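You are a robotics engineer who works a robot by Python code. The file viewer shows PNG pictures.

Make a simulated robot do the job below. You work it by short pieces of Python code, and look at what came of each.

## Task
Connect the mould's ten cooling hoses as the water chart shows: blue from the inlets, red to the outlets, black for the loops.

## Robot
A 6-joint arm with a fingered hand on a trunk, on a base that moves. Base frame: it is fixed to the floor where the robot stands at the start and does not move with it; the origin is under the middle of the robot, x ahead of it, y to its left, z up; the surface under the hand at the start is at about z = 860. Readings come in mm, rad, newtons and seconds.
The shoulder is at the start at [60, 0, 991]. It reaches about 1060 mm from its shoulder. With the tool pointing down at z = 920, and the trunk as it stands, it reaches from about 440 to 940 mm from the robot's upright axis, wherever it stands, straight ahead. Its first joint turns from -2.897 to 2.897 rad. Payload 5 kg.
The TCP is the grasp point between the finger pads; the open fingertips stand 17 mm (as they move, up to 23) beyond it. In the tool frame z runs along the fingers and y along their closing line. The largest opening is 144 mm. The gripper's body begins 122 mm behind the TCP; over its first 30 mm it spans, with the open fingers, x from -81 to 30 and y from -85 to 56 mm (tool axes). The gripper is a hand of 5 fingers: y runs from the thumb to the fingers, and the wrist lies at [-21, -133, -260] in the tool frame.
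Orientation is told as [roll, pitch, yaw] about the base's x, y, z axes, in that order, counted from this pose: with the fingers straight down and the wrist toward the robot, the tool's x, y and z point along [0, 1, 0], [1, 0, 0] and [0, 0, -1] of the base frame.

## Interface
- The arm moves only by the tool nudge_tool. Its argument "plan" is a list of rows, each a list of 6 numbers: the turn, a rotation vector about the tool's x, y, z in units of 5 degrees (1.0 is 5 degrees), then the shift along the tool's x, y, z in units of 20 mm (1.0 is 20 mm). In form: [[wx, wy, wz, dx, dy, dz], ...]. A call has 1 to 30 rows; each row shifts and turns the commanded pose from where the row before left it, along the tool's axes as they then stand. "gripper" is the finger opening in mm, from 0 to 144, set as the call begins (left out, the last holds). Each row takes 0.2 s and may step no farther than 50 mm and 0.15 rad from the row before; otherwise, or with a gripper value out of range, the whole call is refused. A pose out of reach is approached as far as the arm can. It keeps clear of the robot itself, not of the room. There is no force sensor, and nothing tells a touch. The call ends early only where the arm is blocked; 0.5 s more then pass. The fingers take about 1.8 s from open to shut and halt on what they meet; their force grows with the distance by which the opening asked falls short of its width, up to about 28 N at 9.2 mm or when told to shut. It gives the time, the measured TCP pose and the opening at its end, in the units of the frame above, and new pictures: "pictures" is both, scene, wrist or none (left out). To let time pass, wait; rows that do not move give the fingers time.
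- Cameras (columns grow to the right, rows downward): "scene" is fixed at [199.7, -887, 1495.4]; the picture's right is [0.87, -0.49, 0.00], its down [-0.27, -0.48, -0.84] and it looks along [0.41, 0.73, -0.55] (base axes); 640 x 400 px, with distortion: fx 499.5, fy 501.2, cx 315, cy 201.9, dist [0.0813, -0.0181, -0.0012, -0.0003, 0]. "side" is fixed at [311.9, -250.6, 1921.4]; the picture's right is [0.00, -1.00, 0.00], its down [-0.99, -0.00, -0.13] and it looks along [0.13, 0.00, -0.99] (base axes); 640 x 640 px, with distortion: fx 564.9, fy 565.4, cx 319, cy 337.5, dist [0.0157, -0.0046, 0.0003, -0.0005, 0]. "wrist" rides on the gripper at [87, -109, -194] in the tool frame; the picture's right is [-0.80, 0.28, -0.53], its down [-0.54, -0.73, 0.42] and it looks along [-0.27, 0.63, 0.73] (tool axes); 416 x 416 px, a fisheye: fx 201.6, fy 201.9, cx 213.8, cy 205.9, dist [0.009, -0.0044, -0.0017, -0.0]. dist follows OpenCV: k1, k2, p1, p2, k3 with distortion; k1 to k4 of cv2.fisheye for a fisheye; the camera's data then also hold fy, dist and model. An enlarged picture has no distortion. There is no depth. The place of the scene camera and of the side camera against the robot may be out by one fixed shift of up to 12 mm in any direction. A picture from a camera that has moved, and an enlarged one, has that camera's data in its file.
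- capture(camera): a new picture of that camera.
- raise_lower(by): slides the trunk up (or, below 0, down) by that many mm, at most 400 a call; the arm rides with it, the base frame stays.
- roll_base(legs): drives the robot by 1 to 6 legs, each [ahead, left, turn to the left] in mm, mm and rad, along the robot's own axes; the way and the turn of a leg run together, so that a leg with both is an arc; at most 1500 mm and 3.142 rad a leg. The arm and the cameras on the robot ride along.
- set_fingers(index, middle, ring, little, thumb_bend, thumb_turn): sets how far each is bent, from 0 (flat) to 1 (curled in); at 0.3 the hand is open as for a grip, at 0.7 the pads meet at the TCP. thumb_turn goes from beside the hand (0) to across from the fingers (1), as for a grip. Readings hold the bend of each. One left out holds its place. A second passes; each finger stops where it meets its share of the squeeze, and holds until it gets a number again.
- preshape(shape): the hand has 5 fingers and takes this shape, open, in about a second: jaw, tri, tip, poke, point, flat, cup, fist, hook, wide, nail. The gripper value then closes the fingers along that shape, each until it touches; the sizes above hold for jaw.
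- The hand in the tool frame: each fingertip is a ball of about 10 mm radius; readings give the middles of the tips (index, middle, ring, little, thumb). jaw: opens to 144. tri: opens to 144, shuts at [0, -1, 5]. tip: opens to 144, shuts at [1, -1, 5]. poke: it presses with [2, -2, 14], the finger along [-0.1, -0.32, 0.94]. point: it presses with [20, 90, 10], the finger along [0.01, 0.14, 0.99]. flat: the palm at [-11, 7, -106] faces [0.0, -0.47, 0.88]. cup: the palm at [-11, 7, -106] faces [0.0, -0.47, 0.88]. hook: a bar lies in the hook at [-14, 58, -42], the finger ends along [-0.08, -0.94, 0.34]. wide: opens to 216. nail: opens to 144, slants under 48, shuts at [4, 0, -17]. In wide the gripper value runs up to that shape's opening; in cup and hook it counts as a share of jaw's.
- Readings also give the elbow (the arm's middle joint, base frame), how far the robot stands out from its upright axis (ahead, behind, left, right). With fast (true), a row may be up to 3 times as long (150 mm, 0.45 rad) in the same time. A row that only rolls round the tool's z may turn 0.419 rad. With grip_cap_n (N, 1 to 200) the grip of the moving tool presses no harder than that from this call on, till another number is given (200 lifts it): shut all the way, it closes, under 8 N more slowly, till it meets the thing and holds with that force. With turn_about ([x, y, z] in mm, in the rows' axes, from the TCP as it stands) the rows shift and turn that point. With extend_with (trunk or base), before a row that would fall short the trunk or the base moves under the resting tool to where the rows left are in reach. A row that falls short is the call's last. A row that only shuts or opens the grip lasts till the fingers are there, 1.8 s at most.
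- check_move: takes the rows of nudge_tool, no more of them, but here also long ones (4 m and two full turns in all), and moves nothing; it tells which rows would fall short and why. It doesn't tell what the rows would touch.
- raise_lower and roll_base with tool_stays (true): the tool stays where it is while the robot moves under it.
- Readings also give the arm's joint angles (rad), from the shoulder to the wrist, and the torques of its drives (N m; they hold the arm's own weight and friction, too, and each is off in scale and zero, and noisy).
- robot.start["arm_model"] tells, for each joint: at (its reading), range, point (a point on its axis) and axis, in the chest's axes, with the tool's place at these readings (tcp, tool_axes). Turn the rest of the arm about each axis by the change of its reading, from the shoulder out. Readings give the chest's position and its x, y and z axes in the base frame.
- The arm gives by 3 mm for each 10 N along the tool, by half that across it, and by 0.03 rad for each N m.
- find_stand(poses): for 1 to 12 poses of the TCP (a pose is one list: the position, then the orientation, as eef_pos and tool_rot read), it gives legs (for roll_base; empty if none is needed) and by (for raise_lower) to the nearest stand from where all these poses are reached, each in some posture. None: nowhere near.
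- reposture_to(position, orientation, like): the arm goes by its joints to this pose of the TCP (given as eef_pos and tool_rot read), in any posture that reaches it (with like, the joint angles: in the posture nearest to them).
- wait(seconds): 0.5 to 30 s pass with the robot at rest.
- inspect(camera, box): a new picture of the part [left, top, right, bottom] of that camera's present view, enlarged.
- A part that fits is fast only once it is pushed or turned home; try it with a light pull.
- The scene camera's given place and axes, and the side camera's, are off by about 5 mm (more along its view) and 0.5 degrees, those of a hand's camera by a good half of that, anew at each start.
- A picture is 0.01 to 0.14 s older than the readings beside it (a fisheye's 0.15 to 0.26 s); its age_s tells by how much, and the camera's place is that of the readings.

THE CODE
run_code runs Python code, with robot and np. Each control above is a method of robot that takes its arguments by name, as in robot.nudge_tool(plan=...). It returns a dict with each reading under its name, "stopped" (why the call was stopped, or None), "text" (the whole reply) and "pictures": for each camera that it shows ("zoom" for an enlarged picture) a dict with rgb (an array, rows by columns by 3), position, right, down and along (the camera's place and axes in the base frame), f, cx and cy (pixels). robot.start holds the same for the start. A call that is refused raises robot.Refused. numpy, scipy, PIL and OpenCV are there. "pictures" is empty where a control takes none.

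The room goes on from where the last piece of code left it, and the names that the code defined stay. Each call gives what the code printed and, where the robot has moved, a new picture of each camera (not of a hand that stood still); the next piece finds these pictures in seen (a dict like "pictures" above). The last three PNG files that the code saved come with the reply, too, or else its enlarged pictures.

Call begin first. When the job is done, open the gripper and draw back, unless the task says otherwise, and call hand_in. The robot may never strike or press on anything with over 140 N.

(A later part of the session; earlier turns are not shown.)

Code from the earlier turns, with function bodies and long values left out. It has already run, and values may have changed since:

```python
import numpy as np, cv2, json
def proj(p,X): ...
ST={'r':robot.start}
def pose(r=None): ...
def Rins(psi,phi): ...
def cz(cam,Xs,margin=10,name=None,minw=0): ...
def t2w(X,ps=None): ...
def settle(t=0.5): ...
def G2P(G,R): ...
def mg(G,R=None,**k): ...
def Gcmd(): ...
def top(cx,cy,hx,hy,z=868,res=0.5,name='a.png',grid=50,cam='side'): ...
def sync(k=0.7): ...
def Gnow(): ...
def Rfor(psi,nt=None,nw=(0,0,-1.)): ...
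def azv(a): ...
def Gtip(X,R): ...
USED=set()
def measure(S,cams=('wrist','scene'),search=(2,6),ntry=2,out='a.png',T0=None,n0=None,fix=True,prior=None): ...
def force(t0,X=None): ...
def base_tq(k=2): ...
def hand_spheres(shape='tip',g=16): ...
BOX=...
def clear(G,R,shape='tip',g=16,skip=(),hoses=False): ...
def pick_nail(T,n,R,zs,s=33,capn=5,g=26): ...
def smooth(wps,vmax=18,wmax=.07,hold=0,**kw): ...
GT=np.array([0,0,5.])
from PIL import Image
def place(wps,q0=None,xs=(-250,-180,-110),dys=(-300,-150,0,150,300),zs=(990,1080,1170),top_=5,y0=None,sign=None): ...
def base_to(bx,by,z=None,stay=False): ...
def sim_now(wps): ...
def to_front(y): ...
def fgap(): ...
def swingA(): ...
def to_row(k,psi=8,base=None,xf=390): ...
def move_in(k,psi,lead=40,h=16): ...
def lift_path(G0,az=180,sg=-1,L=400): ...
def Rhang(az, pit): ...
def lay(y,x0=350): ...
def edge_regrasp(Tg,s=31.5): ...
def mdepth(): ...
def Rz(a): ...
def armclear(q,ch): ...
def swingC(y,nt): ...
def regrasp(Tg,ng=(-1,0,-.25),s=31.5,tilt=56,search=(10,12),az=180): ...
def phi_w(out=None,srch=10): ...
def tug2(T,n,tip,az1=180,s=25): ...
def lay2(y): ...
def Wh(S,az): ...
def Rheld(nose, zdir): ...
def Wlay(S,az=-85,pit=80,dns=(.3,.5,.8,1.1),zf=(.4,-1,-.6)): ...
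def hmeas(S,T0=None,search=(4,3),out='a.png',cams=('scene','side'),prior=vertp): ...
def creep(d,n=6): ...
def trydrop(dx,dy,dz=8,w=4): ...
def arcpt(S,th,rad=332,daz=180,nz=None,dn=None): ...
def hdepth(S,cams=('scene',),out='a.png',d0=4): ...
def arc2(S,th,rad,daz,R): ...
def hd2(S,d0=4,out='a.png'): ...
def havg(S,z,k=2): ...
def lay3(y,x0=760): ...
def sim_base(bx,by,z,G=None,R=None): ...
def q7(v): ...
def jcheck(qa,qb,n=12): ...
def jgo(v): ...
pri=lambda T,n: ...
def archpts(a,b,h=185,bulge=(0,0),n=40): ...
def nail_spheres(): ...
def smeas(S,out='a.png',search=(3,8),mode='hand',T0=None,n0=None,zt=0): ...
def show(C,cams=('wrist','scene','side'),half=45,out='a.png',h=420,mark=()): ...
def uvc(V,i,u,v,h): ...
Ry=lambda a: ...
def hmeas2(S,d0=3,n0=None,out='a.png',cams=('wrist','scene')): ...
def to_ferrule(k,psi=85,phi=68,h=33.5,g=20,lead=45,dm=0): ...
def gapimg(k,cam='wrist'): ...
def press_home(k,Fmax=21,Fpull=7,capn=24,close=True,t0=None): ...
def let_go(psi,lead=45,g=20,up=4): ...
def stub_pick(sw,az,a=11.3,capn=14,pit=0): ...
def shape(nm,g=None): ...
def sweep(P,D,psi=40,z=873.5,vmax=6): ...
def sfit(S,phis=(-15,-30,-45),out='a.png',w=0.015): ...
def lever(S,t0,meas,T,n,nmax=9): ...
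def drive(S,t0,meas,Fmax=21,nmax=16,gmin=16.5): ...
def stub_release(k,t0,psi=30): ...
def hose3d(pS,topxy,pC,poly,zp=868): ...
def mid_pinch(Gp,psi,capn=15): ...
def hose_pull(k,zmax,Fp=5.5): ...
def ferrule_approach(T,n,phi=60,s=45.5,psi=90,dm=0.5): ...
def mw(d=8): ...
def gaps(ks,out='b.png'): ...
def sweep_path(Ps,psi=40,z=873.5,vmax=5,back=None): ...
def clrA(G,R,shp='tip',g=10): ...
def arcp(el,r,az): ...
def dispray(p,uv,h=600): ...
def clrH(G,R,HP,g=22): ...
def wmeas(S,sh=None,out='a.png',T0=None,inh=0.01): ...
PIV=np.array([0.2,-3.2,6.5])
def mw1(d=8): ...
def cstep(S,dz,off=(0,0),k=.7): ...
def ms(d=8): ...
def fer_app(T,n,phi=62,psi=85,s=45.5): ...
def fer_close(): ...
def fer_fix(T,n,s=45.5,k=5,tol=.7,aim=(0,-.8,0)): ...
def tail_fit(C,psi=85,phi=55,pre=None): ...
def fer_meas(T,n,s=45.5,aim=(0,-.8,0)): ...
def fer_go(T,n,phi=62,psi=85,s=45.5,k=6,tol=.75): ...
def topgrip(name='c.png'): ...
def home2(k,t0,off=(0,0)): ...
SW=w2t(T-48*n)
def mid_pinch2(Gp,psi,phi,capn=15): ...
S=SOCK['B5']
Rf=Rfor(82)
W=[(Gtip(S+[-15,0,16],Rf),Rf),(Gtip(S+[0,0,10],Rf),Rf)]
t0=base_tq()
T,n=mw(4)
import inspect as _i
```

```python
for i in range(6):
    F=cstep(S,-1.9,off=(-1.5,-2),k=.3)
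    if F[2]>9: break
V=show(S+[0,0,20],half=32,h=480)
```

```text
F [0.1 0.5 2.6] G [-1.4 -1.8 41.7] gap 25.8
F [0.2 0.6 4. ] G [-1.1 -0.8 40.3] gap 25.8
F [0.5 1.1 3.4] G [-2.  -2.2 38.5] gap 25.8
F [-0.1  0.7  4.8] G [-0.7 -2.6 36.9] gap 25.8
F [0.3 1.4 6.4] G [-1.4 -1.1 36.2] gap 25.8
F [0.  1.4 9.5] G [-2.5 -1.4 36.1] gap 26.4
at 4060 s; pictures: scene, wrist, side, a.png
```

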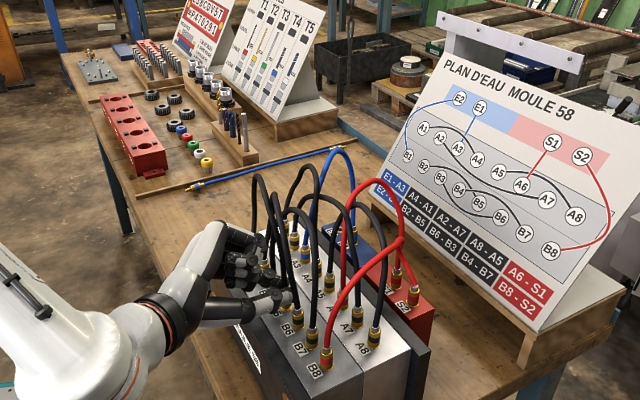

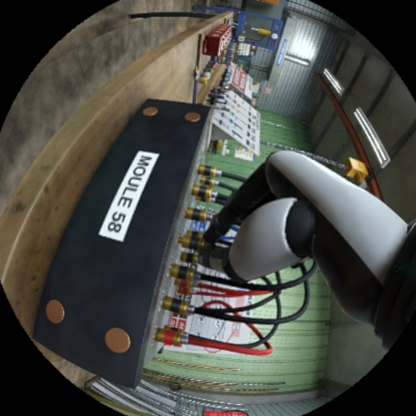

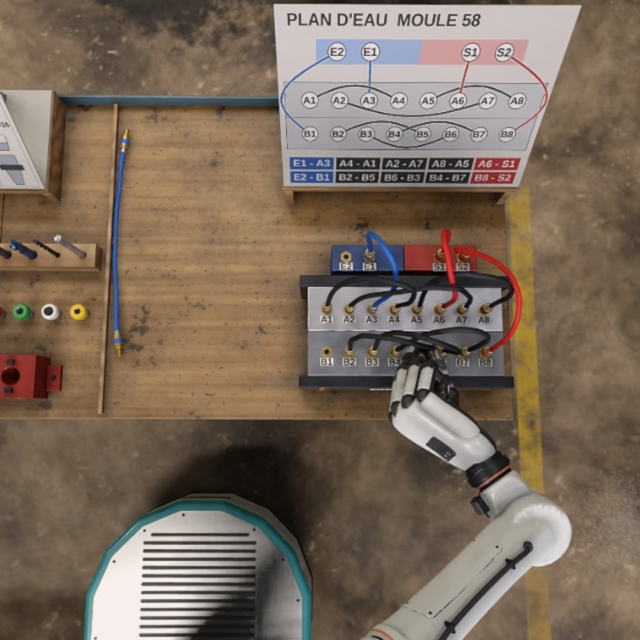

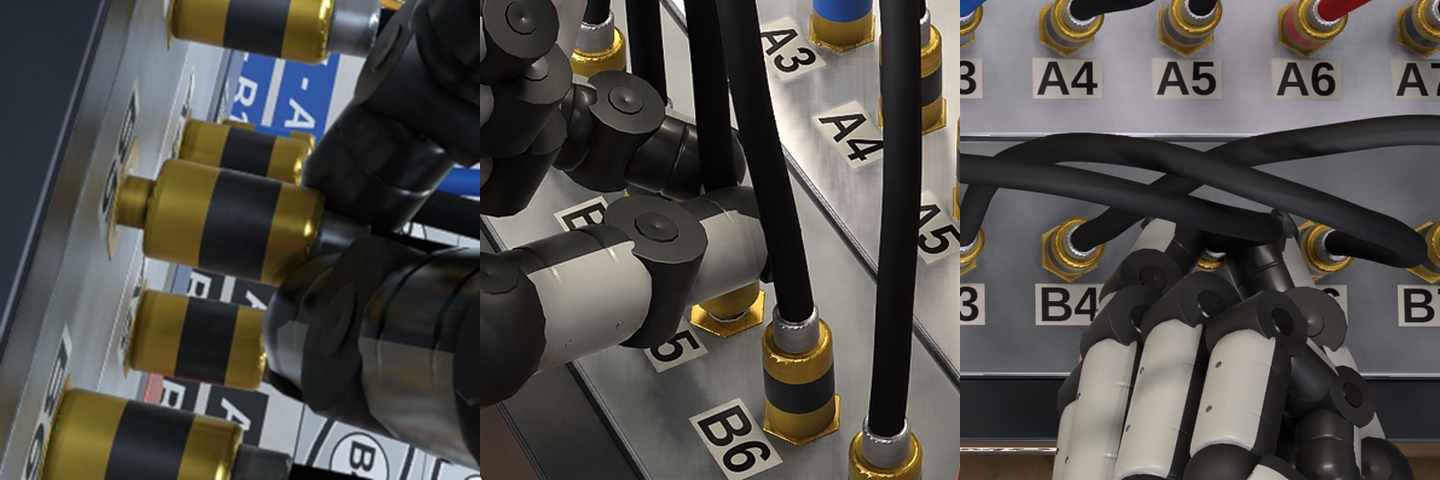

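```python
ok=home2('B5',t0,off=(-1.2,-1.5));print(ok)
```

```text
F [ 0.4  2.3 11.1] G [-1.7 -1.9 34.1] gap 26.7
F [ 0.7  2.7 12.6] G [-1.4 -3.1 35.1] gap 26.7
F [ 0.4  2.8 14.6] G [-2.1 -1.1 32.9] gap 25.7
F [ 0.9  2.8 11.2] G [-1.4 -2.4 30.7] gap 25.7
F [ 0.6  2.5 14.1] G [-0.8 -2.  30.4] gap 25.4
F [ 0.8  2.7 17.3] G [-1.1 -0.4 30.9] gap 25.4
F [ 1.   3.4 19.6] G [-1.3 -0.6 30.6] gap 25.4
24/30.4/g26 UP 19/30.7/g26 11/29.9/g26 6/30.3/g26 2/30.3/g26 -4/29.5/g25 -12/31.4/g26
True
at 4077 s; pictures: scene, wrist, side, a.png
```

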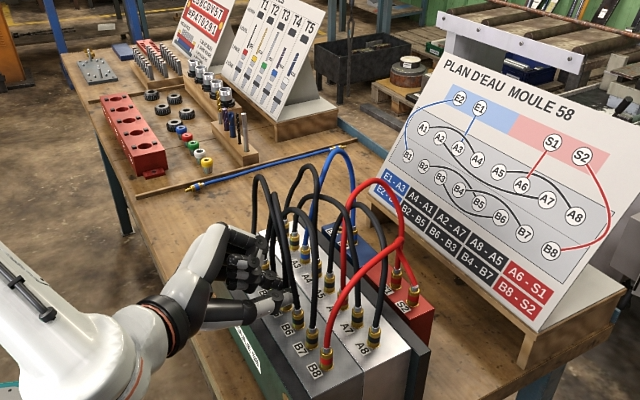

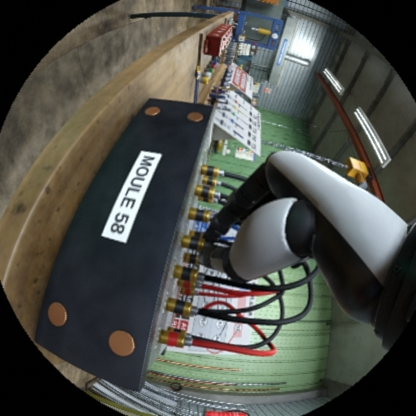

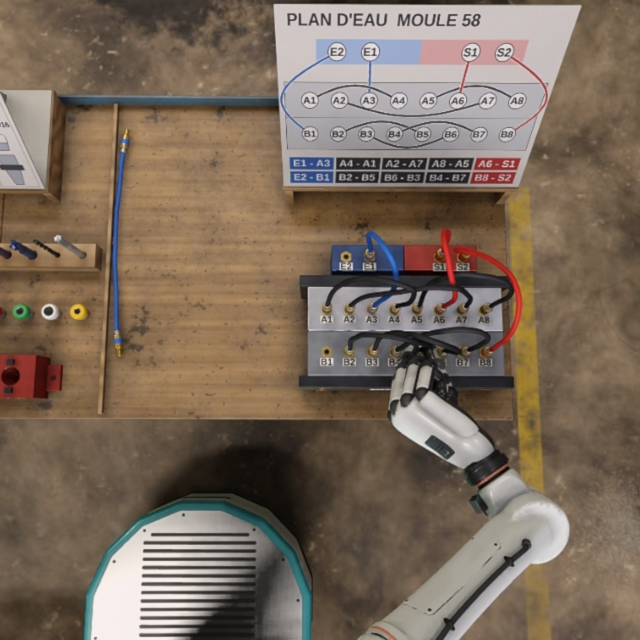

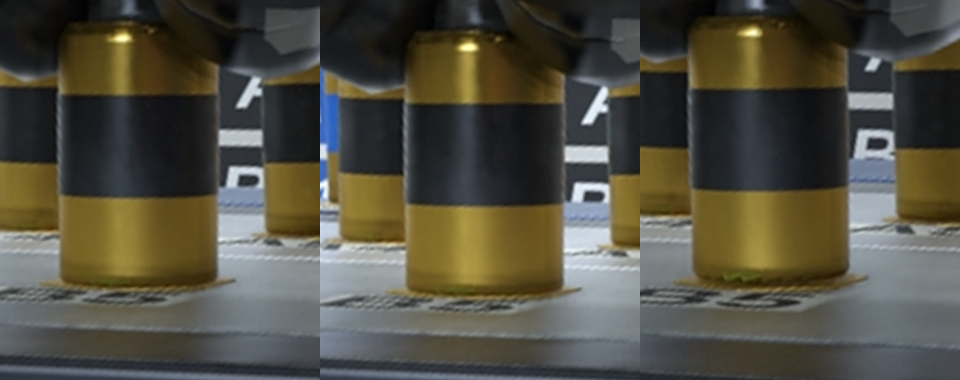

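```python
let_go(82,60,g=14,up=8);USED.add('B5')
V=to_ferrule('B2',psi=80,phi=64,lead=55,g=15)
```

```text
{'B3': 7, 'mould': 23, 'B4': 42}
sim margin 0.82 s6 1.46 [ 0.92  0.76  1.59 -1.33 -1.46 -0.02]
err [-1.25  0.63  1.08] [ 1.29  0.36 32.32]
at 4088 s; pictures: scene, wrist, side, a.png
```

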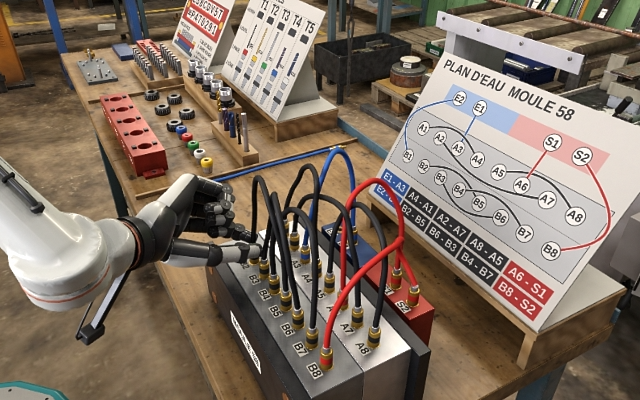

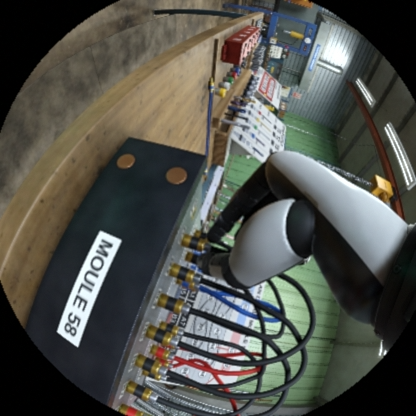

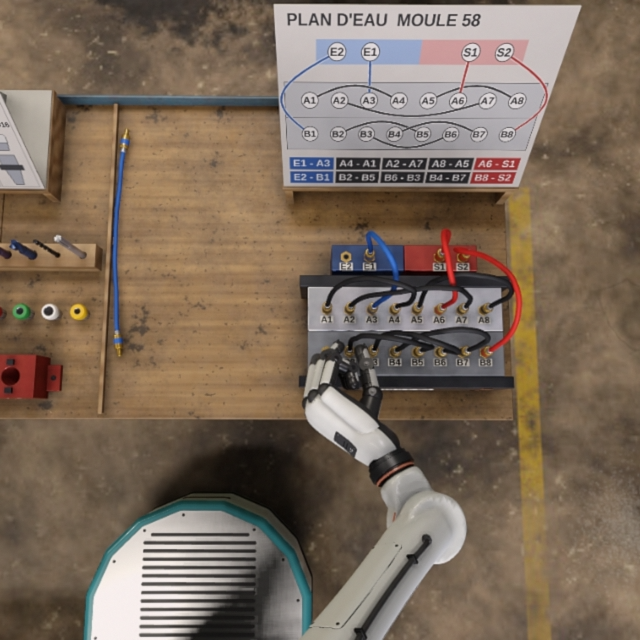

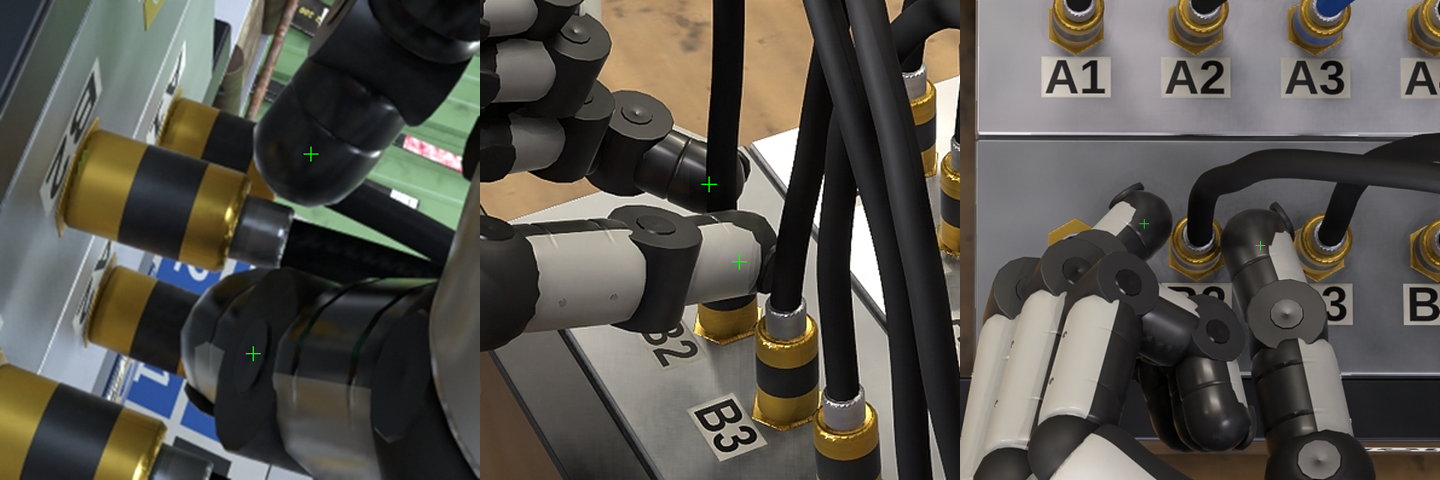

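```python
creep([-1.2,0.3,0],n=3);settle(.5)
press_home('B2',Fmax=20)
```

```text
6/33.3/g26 11/31.0/g26 14/33.7/g26 18/31.2/g26 22/30.9/g25 UP 15/31.3/g25 8/33.0/g26 1/32.4/g25 -3/33.4/g26 -7/33.2/g26
at 4103 s; pictures: scene, wrist, side, a.png
```

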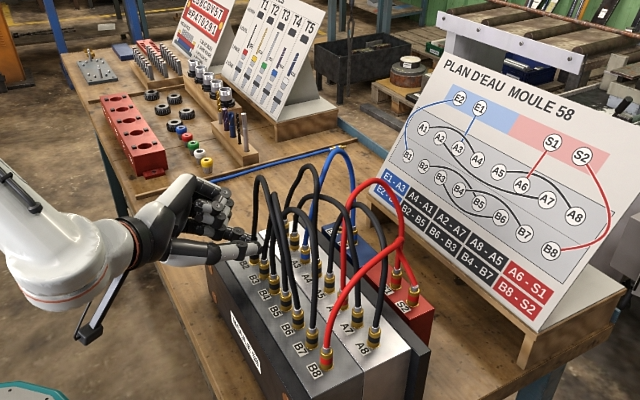

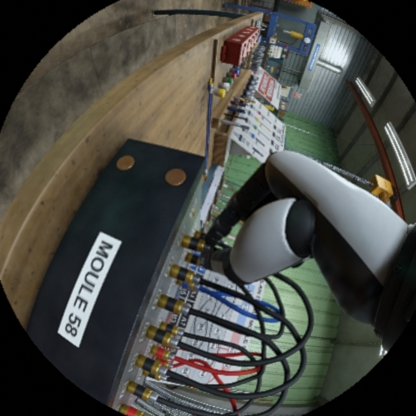

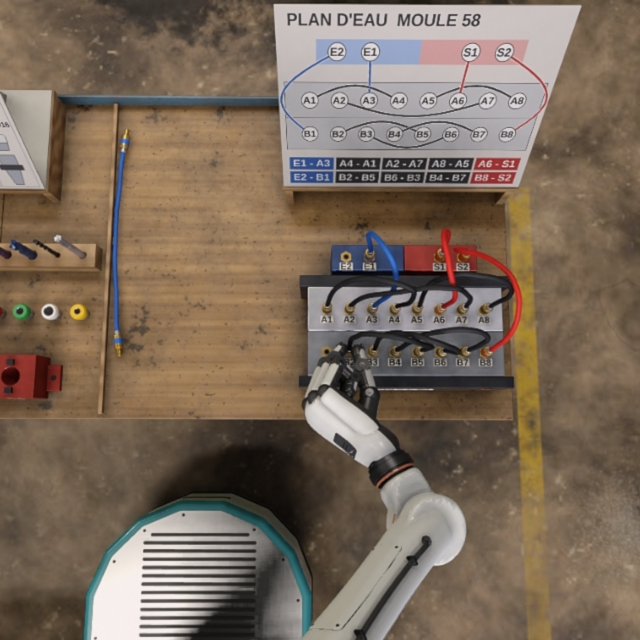

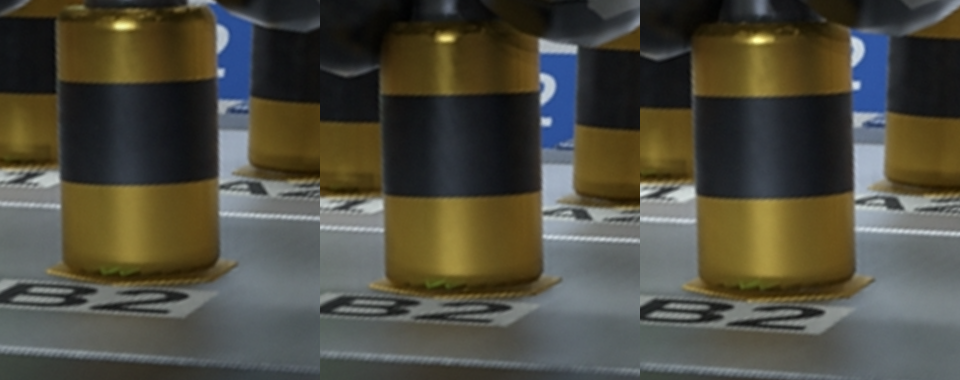

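```python
let_go(80,70,g=15,up=8)
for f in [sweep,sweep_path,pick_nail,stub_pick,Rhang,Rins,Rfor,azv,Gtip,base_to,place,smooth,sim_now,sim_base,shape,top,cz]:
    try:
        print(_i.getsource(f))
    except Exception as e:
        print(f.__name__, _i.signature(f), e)
```

```text
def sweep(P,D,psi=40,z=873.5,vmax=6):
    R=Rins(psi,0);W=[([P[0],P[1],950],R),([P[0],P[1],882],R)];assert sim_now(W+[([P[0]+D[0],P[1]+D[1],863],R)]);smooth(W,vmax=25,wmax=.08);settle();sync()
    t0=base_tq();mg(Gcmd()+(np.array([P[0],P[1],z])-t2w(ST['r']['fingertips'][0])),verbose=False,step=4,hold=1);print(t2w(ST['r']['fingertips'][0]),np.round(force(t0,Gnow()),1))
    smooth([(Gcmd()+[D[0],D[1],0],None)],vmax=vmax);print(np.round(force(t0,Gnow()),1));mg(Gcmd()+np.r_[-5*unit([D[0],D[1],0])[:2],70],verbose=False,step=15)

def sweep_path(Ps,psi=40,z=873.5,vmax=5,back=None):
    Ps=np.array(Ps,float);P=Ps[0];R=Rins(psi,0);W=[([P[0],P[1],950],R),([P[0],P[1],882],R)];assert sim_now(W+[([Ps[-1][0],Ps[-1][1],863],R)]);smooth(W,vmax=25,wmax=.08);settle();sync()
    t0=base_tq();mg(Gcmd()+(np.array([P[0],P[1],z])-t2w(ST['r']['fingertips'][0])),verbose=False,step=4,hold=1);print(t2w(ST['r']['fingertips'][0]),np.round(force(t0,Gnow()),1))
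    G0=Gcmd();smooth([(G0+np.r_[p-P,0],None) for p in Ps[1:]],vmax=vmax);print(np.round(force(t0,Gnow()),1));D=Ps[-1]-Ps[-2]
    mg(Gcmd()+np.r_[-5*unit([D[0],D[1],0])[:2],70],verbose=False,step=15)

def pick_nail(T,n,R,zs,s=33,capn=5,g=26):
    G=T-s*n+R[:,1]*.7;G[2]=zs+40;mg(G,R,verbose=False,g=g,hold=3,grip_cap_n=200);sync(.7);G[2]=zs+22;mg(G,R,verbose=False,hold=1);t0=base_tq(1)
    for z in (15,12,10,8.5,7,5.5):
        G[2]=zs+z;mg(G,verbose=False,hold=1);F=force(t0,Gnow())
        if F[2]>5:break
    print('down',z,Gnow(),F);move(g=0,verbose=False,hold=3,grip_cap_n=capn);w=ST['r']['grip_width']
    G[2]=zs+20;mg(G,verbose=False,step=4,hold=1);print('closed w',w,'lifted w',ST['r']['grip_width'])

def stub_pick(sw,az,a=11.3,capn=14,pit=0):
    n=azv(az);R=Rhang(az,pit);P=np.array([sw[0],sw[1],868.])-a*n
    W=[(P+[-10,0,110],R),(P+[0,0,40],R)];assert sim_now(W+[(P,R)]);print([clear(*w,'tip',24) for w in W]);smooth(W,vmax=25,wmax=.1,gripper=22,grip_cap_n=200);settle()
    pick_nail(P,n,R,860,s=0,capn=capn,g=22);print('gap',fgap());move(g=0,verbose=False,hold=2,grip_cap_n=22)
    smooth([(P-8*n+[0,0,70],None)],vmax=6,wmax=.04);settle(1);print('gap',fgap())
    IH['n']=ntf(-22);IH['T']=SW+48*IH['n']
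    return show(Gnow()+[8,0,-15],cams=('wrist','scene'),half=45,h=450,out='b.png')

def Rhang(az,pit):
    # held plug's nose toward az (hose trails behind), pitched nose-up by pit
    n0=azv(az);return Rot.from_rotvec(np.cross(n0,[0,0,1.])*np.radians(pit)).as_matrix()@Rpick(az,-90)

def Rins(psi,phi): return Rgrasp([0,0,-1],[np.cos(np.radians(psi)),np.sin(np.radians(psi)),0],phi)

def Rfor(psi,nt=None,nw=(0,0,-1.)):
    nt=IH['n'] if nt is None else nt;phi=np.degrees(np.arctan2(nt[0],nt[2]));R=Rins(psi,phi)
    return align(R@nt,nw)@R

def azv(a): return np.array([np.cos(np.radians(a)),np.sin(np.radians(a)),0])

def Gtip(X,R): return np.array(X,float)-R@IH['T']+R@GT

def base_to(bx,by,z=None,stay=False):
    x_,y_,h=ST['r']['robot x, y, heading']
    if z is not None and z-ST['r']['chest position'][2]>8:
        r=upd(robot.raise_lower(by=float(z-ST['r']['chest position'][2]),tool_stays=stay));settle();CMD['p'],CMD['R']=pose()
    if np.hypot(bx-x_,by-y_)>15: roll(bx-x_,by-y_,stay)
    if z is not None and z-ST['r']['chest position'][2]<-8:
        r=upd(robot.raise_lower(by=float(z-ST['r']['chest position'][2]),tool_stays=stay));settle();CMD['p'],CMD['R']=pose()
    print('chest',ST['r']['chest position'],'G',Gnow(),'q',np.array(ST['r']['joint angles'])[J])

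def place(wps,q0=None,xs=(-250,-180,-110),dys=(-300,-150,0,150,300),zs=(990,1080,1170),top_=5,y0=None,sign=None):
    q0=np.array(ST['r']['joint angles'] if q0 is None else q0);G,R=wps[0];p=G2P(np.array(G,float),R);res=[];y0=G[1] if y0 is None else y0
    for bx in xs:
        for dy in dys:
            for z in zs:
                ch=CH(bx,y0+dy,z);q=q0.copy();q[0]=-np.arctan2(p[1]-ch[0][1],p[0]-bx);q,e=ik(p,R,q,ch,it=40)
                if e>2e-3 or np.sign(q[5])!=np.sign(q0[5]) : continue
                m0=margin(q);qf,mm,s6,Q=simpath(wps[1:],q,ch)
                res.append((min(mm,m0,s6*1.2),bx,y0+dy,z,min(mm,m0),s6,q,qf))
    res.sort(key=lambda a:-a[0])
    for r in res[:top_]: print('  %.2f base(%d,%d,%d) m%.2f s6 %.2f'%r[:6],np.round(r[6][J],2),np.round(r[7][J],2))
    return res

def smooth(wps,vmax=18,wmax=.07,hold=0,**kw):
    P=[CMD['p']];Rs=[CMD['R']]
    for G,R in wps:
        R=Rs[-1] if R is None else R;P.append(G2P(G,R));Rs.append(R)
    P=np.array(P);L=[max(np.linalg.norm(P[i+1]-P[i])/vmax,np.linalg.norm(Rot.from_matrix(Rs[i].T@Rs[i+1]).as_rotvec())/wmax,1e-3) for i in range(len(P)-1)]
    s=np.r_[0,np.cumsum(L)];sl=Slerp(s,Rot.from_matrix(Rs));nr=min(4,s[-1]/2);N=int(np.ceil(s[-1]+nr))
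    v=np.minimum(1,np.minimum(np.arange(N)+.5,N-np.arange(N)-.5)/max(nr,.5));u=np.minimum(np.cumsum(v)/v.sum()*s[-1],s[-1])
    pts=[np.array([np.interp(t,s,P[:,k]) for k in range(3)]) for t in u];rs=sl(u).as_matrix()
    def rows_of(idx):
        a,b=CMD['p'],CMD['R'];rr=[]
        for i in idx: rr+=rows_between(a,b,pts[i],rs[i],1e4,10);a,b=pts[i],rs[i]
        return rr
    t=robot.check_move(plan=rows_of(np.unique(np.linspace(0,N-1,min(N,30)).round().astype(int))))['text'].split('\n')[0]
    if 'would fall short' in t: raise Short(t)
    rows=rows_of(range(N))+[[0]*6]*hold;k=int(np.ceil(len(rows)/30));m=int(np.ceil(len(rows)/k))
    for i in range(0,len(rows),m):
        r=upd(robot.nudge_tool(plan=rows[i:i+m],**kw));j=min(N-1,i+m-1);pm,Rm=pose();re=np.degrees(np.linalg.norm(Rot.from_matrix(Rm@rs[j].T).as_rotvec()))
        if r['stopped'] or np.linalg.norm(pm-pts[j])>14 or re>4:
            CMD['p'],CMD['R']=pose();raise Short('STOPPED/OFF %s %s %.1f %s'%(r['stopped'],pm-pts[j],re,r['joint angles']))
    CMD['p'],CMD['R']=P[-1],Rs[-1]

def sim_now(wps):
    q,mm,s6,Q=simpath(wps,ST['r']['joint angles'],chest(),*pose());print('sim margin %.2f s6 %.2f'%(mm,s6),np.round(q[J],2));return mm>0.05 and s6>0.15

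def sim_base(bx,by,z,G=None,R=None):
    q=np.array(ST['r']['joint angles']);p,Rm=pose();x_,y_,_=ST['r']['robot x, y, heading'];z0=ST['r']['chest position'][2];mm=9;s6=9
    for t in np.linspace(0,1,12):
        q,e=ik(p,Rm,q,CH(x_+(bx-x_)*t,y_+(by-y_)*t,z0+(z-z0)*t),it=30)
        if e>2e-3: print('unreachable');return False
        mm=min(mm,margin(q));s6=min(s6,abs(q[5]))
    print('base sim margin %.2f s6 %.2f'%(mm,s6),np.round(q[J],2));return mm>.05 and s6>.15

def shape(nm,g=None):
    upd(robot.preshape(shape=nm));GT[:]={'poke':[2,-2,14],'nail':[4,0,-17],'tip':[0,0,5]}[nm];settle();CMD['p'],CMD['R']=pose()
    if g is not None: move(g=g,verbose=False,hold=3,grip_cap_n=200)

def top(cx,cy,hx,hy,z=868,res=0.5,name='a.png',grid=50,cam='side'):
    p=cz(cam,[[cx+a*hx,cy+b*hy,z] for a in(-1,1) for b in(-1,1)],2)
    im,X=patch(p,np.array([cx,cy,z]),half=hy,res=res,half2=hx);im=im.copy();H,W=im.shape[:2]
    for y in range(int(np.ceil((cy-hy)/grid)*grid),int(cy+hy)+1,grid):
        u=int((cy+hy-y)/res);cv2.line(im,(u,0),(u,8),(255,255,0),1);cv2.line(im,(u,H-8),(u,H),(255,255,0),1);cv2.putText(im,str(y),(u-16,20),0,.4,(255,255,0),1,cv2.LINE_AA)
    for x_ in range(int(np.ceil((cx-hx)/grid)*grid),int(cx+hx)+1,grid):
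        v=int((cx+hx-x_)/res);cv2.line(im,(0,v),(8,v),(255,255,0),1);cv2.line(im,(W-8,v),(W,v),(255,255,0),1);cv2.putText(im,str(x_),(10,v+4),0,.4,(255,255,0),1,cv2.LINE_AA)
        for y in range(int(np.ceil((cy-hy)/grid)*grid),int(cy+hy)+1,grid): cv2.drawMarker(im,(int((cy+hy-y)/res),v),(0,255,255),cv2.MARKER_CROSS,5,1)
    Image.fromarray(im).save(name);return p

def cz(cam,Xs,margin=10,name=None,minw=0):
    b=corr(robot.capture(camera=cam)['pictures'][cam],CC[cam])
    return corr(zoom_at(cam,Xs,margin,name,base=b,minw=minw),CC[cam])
at 4108 s; pictures: scene, wrist, side
```

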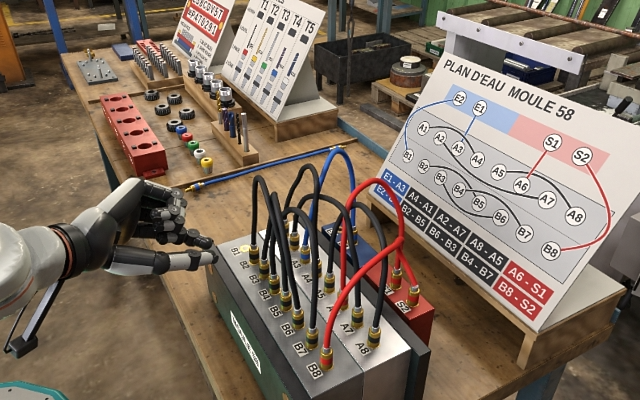

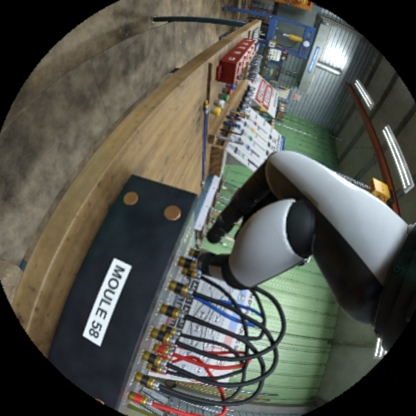

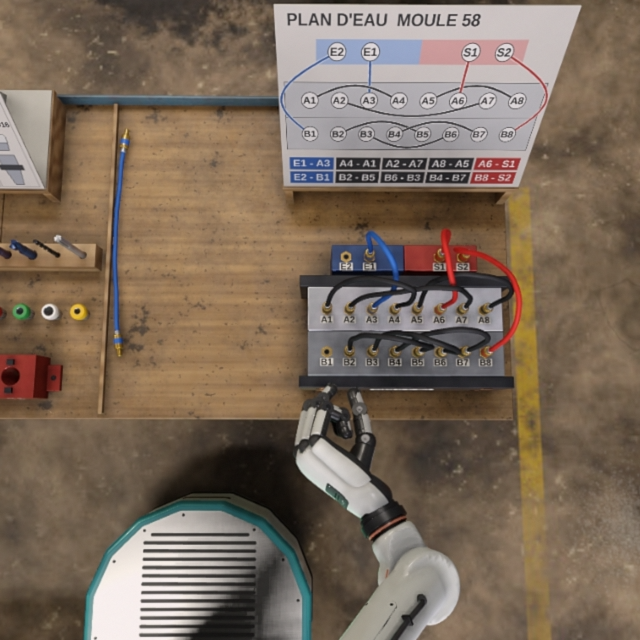

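```python
print(SW,PIV,GT)
top(640,0,260,180,res=.5,grid=50)
```

```text
[ -4.31   1.27 -19.8 ] [ 0.2 -3.2  6.5] [0. 0. 5.]
at 4108 s; pictures: a.png
```

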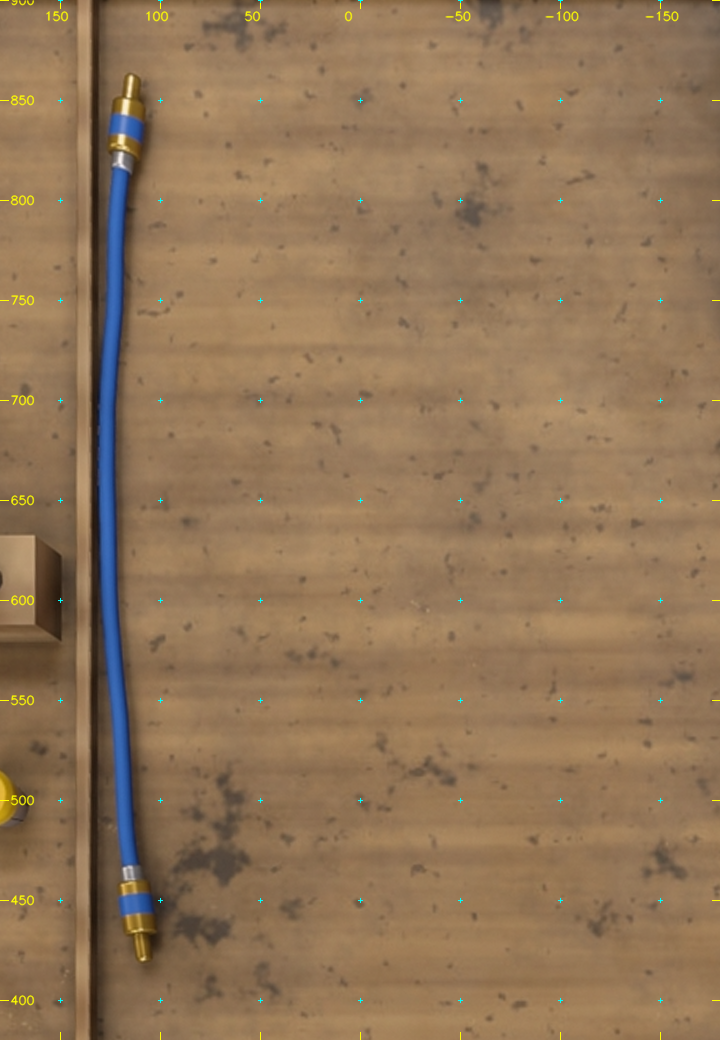

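```python
top(450,115,50,45,res=.15,grid=10,name='a.png')
p=cz('scene',[[380,90,860],[500,150,880],[380,150,880],[500,90,860]],4)
im=p['rgb'].copy()
for z,c in ((860,(255,0,0)),(866,(255,255,0)),(872,(0,255,0))):
    for x_ in range(380,501,10):
        u=proj(p,np.array([x_,131.,z]));cv2.circle(im,(int(u[0]),int(u[1])),1,c,-1)
Image.fromarray(im).save('b.png');print(im.shape,BOX.keys(),BOX)
```

```text
(397, 640, 3) dict_keys(['table', 'mould', 'manifold', 'stand', 'rack']) {'table': ([304, -627, 815], [918, 900, 860]), 'mould': ([358, -584, 860], [549, -227, 971]), 'manifold': ([557, -529, 860], [602, -281, 971]), 'stand': ([717, -600, 860], [900, -197, 947]), 'rack': ([300, 165, 860], [918, 900, 990])}
at 4108 s; pictures: a.png, b.png
```

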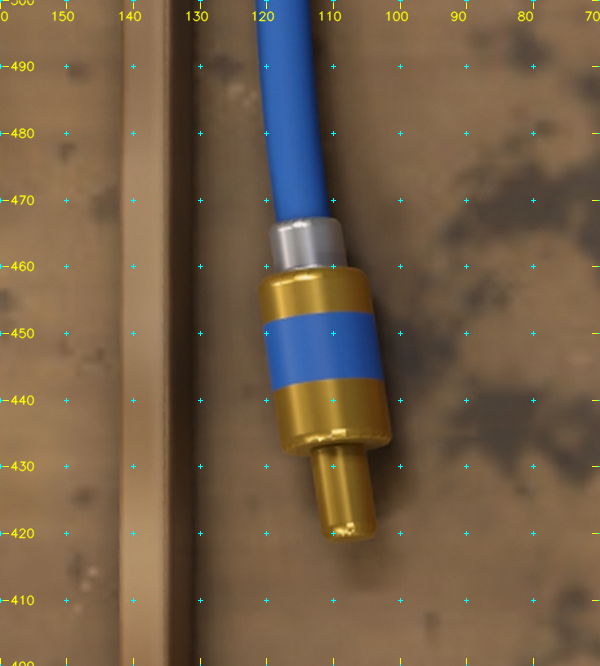

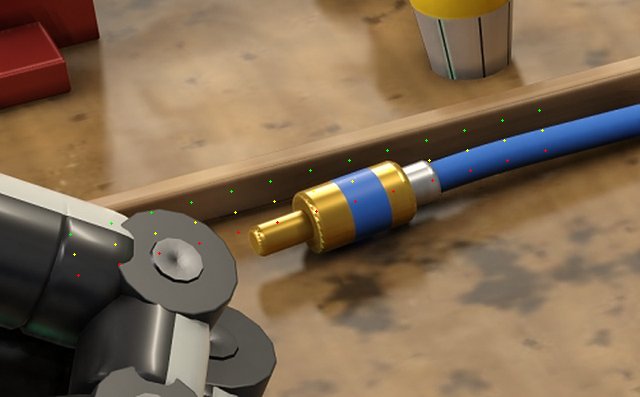

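```python
W=[(np.array([320,-270,1060.]),Rins(75,50)),(np.array([340,-170,1100.]),Rins(60,20)),(np.array([400,-60,1080.]),Rins(45,0))]
print([clear(*w,'tip',15) for w in W]);assert sim_now(W);smooth(W,vmax=25,wmax=.08);settle()
for psi in (20,30,40,50):
    try: print(psi,clear(np.array([421,123,869.5]),Rins(psi,0),'poke',0))
    except Exception as e: print(e)
place([(np.array([421,123,950.]),Rins(35,0)),(np.array([421,123,870.]),Rins(35,0)),(np.array([500,20,870.]),Rins(35,0))],xs=(-250,-180,-110,-50),dys=(-150,0,150,300),zs=(1080,1140,1170))
```

```text
[{'mould': 82, 'B2': 100, 'B3': 113}, {'mould': 125, 'B2': 161, 'A1': 186}, {'mould': 177, 'table': 208, 'A1': 217}]
sim margin 0.66 s6 1.19 [ 0.44  0.4   1.6  -2.09 -1.2   1.89]
20 {'rack': -5, 'table': -3, 'mould': 273}
30 {'rack': -12, 'table': -3, 'mould': 259}
40 {'rack': -19, 'table': -3, 'mould': 243}
50 {'rack': -24, 'table': -3, 'mould': 231}
  0.79 base(-110,423,1080) m0.79 s6 1.11 [ 0.81  0.39  1.72 -2.05 -1.25  1.68] [ 0.83  0.84  1.21 -2.05 -1.32  1.74]
  0.79 base(-110,423,1170) m0.79 s6 0.98 [ 0.81  0.52  1.77 -2.01 -1.09  1.47] [ 0.83  0.97  1.21 -2.04 -1.2   1.59]
  0.78 base(-110,423,1140) m0.78 s6 1.02 [ 0.81  0.47  1.76 -2.03 -1.14  1.54] [ 0.83  0.92  1.22 -2.04 -1.24  1.64]
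  0.78 base(-250,273,1170) m0.78 s6 0.77 [ 0.44  0.58  1.68 -2.03 -0.86  1.69] [ 0.53  1.01  1.13 -2.08 -1.02  1.79]
  0.77 base(-250,273,1140) m0.77 s6 0.80 [ 0.44  0.54  1.66 -2.07 -0.91  1.76] [ 0.53  0.97  1.13 -2.09 -1.05  1.83]
at 4114 s; pictures: scene, wrist, side
```

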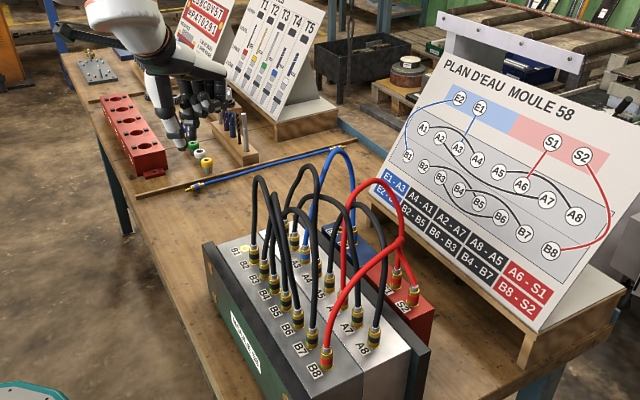

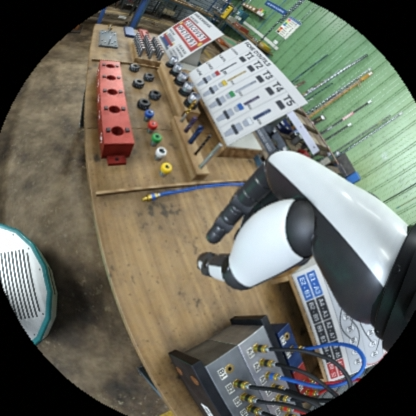

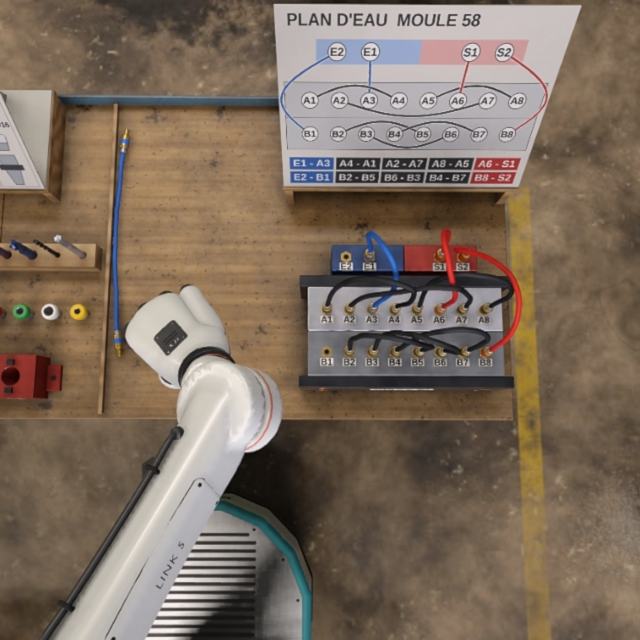

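```python
shape('poke')
H=hand_spheres('poke',0)
for psi in (10,25):
    R=Rins(psi,0);P=H[:,:3]@R.T+G2P(np.array([421,123,863.5]),R)
    m=(P[:,1]+H[:,3]>145)&(P[:,2]<1050)
    print(psi);print(np.round(np.c_[P[m],H[m,3]]))
print([np.round(f,1) for f in ST['r']['fingertips']])
top(450,190,140,110,res=.4,grid=20)
```

```text
10
[[ 437.  136.  883.   10.]
 [ 444.  138.  894.   11.]
 [ 450.  139.  903.   11.]
 [ 456.  141.  913.   12.]
 [ 463.  142.  922.   12.]
 [ 465.  143.  932.   12.]
 [ 467.  143.  942.   13.]
 [ 470.  144.  952.   13.]
 [ 472.  145.  962.   14.]
 [ 475.  146.  972.   14.]
 [ 446.  136.  998.   25.]
 [ 413.  125. 1022.   25.]]
25
[[ 427.  137.  872.   10.]
 [ 433.  140.  883.   10.]
 [ 439.  143.  894.   11.]
 [ 445.  146.  903.   11.]
 [ 450.  149.  913.   12.]
 [ 456.  152.  922.   12.]
 [ 458.  153.  932.   12.]
 [ 461.  155.  942.   13.]
 [ 463.  156.  952.   13.]
 [ 465.  158.  962.   14.]
 [ 467.  159.  972.   14.]
 [ 428.  142.  864.    4.]
 [ 477.  132.  962.   14.]
 [ 479.  133.  972.   14.]
 [ 442.  142.  998.   25.]
 [ 412.  122. 1022.   25.]]
[array([ 3.9, -0.1,  3.7]), array([-12. ,  -5.2, -67. ]), array([-35.9, -10.1, -78.7]), array([-52.8, -12.7, -87.9]), array([  8.8,  -3.2, -59.5])]
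at 4116 s; pictures: scene, wrist, side, a.png
```

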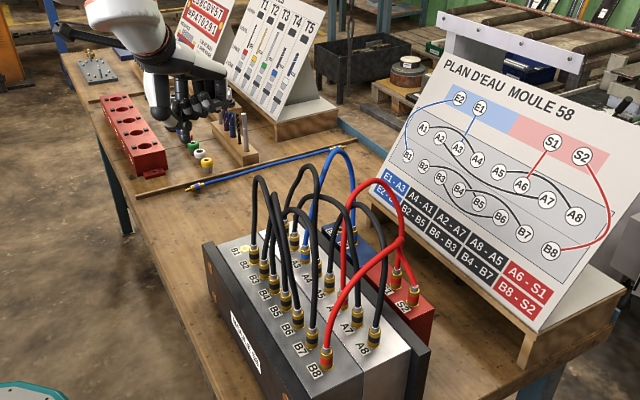

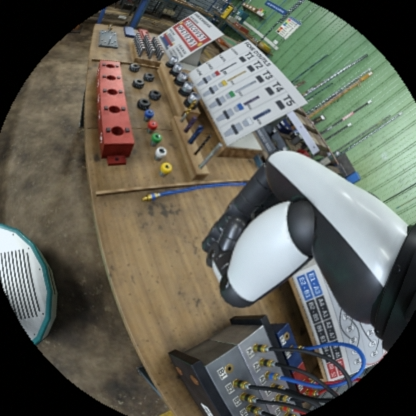

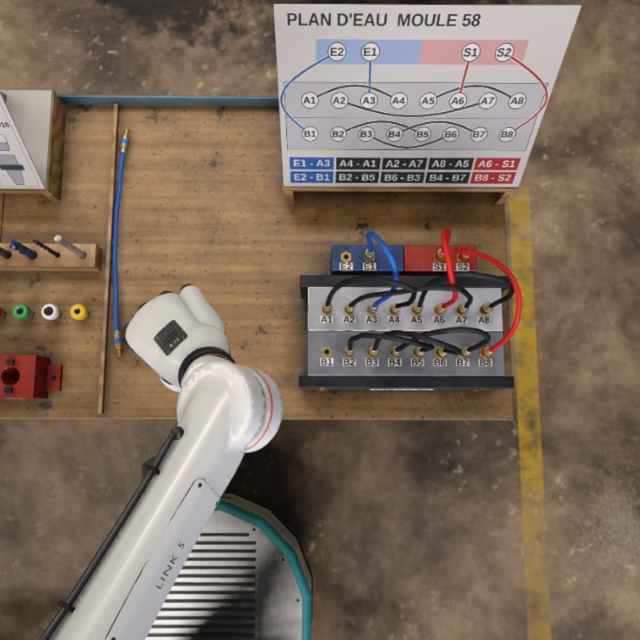

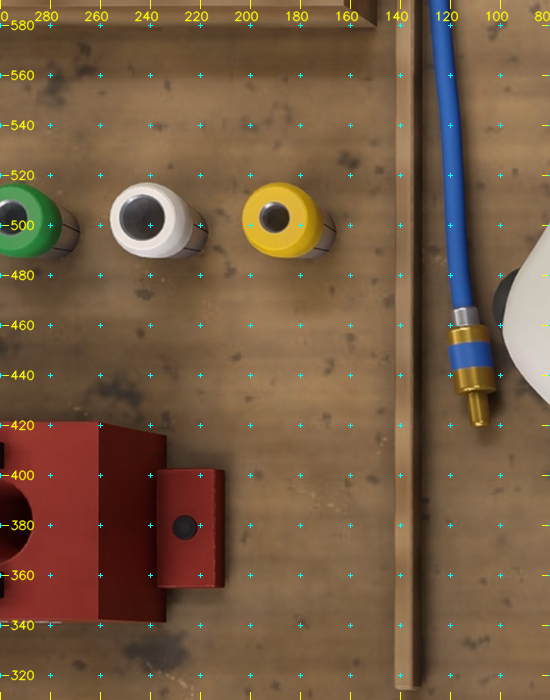

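```python
R=Rins(10,0);P=np.array([420,122.])
W=[([430,60,1020],Rins(25,0)),([P[0],P[1],950],R),([P[0],P[1],885],R)];assert sim_now(W+[([422,100,863],R)]);smooth(W,vmax=22,wmax=.08);settle();sync()
t0=base_tq()
for z in (886,880,877,874):
    mg(Gcmd()+(np.array([P[0],P[1],z])-t2w(ST['r']['fingertips'][0])),verbose=False,step=4,hold=1);F=force(t0,Gnow());print(t2w(ST['r']['fingertips'][0]),np.round(F,1))
    if F[2]>4: break
V=show(np.array([430,115,868.]),cams=('wrist','scene'),half=40,h=450)
```

```text
sim margin 0.38 s6 0.11 [ 0.03  0.56  1.98 -1.27 -0.15  1.17]
Traceback (most recent call last):
  File "code493", line 2, in <module>
    W=[([430,60,1020],Rins(25,0)),([P[0],P[1],950],R),([P[0],P[1],885],R)];assert sim_now(W+[([422,100,863],R)]);smooth(W,vmax=22,wmax=.08);settle();sync()
                                                                                  ~~~~~~~^^^^^^^^^^^^^^^^^^^^^^^
AssertionError
at 4116 s; pictures: none, as the robot has not moved
```

```python
R=Rins(12,0)
res=place([(np.array([400,-60,1080.]),Rins(45,0)),(np.array([430,60,1020.]),Rins(25,0)),(np.array([421,123,950.]),R),(np.array([421,123,870.]),R),(np.array([500,20,870.]),R)],xs=(-250,-180,-110,-50),dys=(100,200,300,400),zs=(1080,1140,1170),top_=10)
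```

```text
0.62 base(-180,340,1170) m0.62 s6 0.53 [ 0.85  0.74  1.06 -1.96 -1.72  1.91] [ 0.64  0.81  1.47 -2.04 -0.7   1.76]
  0.62 base(-180,340,1140) m0.62 s6 0.55 [ 0.85  0.72  1.   -1.94 -1.79  1.98] [ 0.64  0.76  1.48 -2.08 -0.73  1.83]
  0.52 base(-250,240,1080) m0.52 s6 0.48 [ 0.67  0.65  0.98 -1.96 -1.75  2.17] [ 0.44  0.7   1.42 -2.26 -0.7   2.16]
  0.50 base(-180,340,1080) m0.50 s6 0.63 [ 0.85  0.73  0.85 -1.86 -1.96  2.15] [ 0.64  0.68  1.46 -2.15 -0.81  1.97]
  0.48 base(-250,240,1140) m0.65 s6 0.40 [ 0.67  0.66  1.11 -2.   -1.6   2.02] [ 0.44  0.79  1.44 -2.17 -0.61  2.01]
  0.48 base(-180,240,1080) m0.48 s6 0.46 [ 0.74  0.46  1.27 -1.97 -1.7   2.03] [ 0.5   0.54  1.68 -2.14 -0.64  1.96]
  0.47 base(-180,240,1170) m0.47 s6 0.39 [ 0.74  0.5   1.42 -2.02 -1.5   1.82] [ 0.5   0.69  1.7  -1.93 -0.53  1.65]
  0.46 base(-180,240,1140) m0.46 s6 0.40 [ 0.74  0.48  1.38 -2.01 -1.56  1.89] [ 0.5   0.64  1.7  -2.01 -0.56  1.76]
  0.45 base(-250,240,1170) m0.69 s6 0.38 [ 0.67  0.67  1.16 -2.02 -1.54  1.95] [ 0.44  0.84  1.43 -2.12 -0.57  1.93]
  0.44 base(-110,340,1080) m0.44 s6 0.65 [ 0.94  0.55  1.13 -1.89 -1.91  2.  ] [ 0.71  0.54  1.69 -2.07 -0.79  1.8 ]
at 4116 s; pictures: none, as the robot has not moved
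```

```python
assert sim_base(-180,330,1170);base_to(-180,330,1170,stay=True)
R=Rins(15,0);P=np.array([420,122.])
W=[([430,60,1020],Rins(25,0)),([P[0],P[1],950],R),([P[0],P[1],885],R)];assert sim_now(W+[([422,100,863],R)]);smooth(W,vmax=22,wmax=.08);settle();sync()
V=show(np.array([425,118,880.]),half=40,h=450,mark=[t2w(ST['r']['fingertips'][0])]);print(t2w(ST['r']['fingertips'][0]))
```

```text
base sim margin 0.77 s6 1.20 [ 0.85  0.71  1.12 -1.98 -1.68  1.87]
base [-186.0, 333.4, 0.001] None [0.843, 0.719, 0.0, 1.115, -1.977, -1.669, 1.868]
chest [-182.9, 329.4, 1174.4] G [ 396.29  -55.85 1111.89] q [ 0.84  0.72  1.11 -1.98 -1.67  1.87]
sim margin 0.62 s6 0.57 [ 0.59  0.61  1.89 -1.77 -0.58  1.36]
[419.99 124.64 898.1 ]
at 4126 s; pictures: scene, wrist, side, a.png
```

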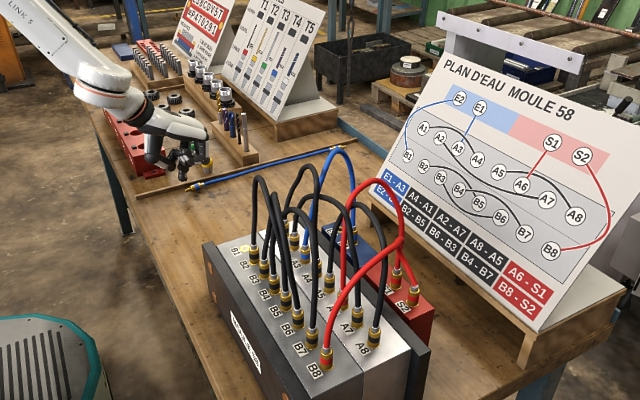

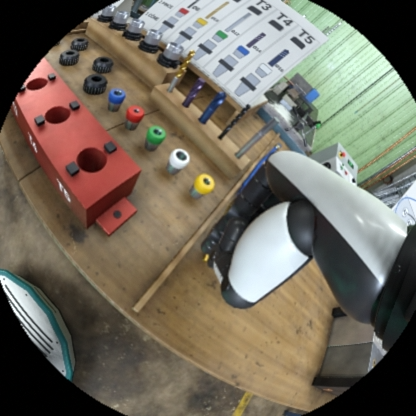

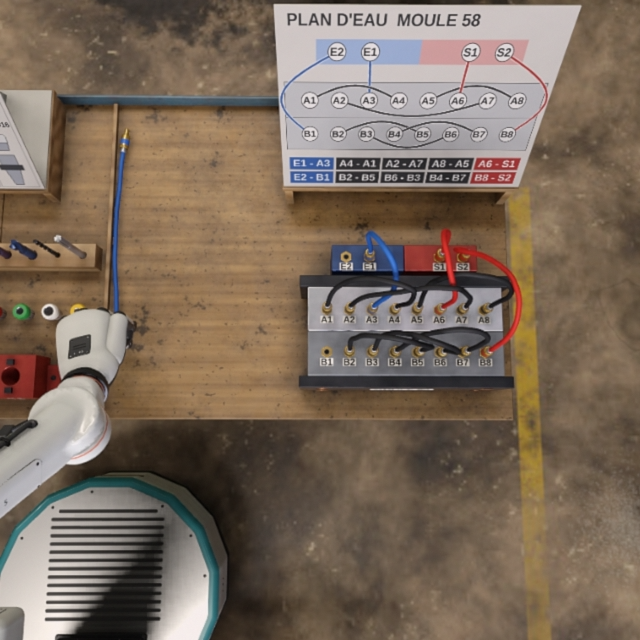

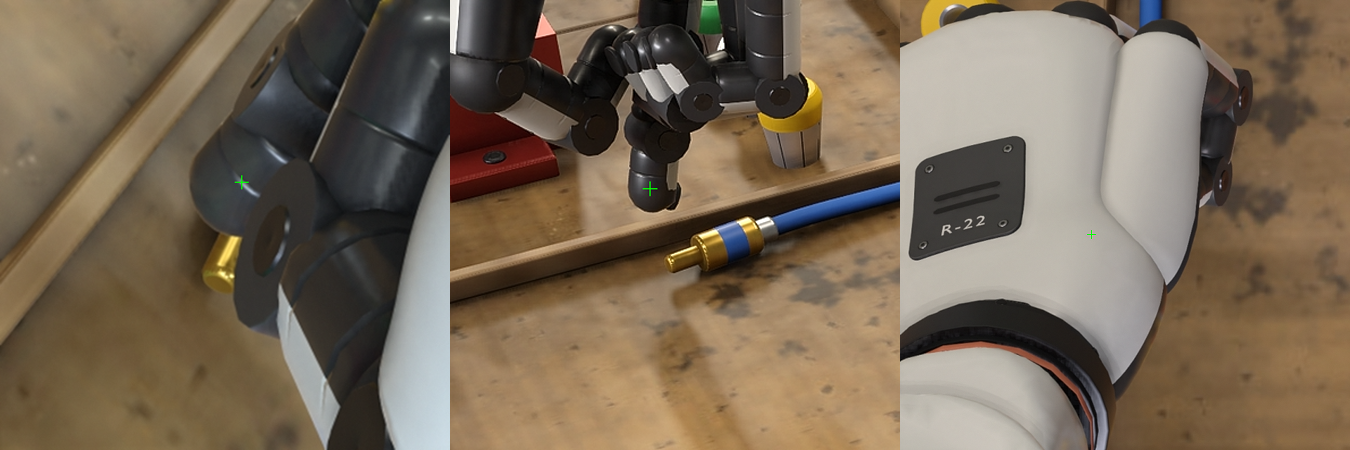

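```python
t0=base_tq();P=np.array([419.5,121.5])
for z in (886,880,877,874):
    mg(Gcmd()+(np.array([P[0],P[1],z])-t2w(ST['r']['fingertips'][0])),verbose=False,step=4,hold=1);F=force(t0,Gnow());print(t2w(ST['r']['fingertips'][0]),np.round(F,1))
    if F[2]>4: break
if F[2]<4:
    smooth([(Gcmd()+[1,-14,0],None)],vmax=3);settle(.5);print(np.round(force(t0,Gnow()),1))
V=show(np.array([440,110,868.]),cams=('wrist','scene'),half=50,h=450)
```

```text
[419.89 123.04 883.8 ] [ 1.2 -0.2 -0.9]
[420.39 121.15 880.61] [ 0.3 -0.1 -0.9]
[420.69 121.84 878.  ] [ 1.2 -0.1 -1.4]
[418.09 122.94 873.2 ] [ 0.8 -0.5 -0.6]
[ 0.4 -0.4 -0.4]
at 4133 s; pictures: scene, wrist, side, a.png
```

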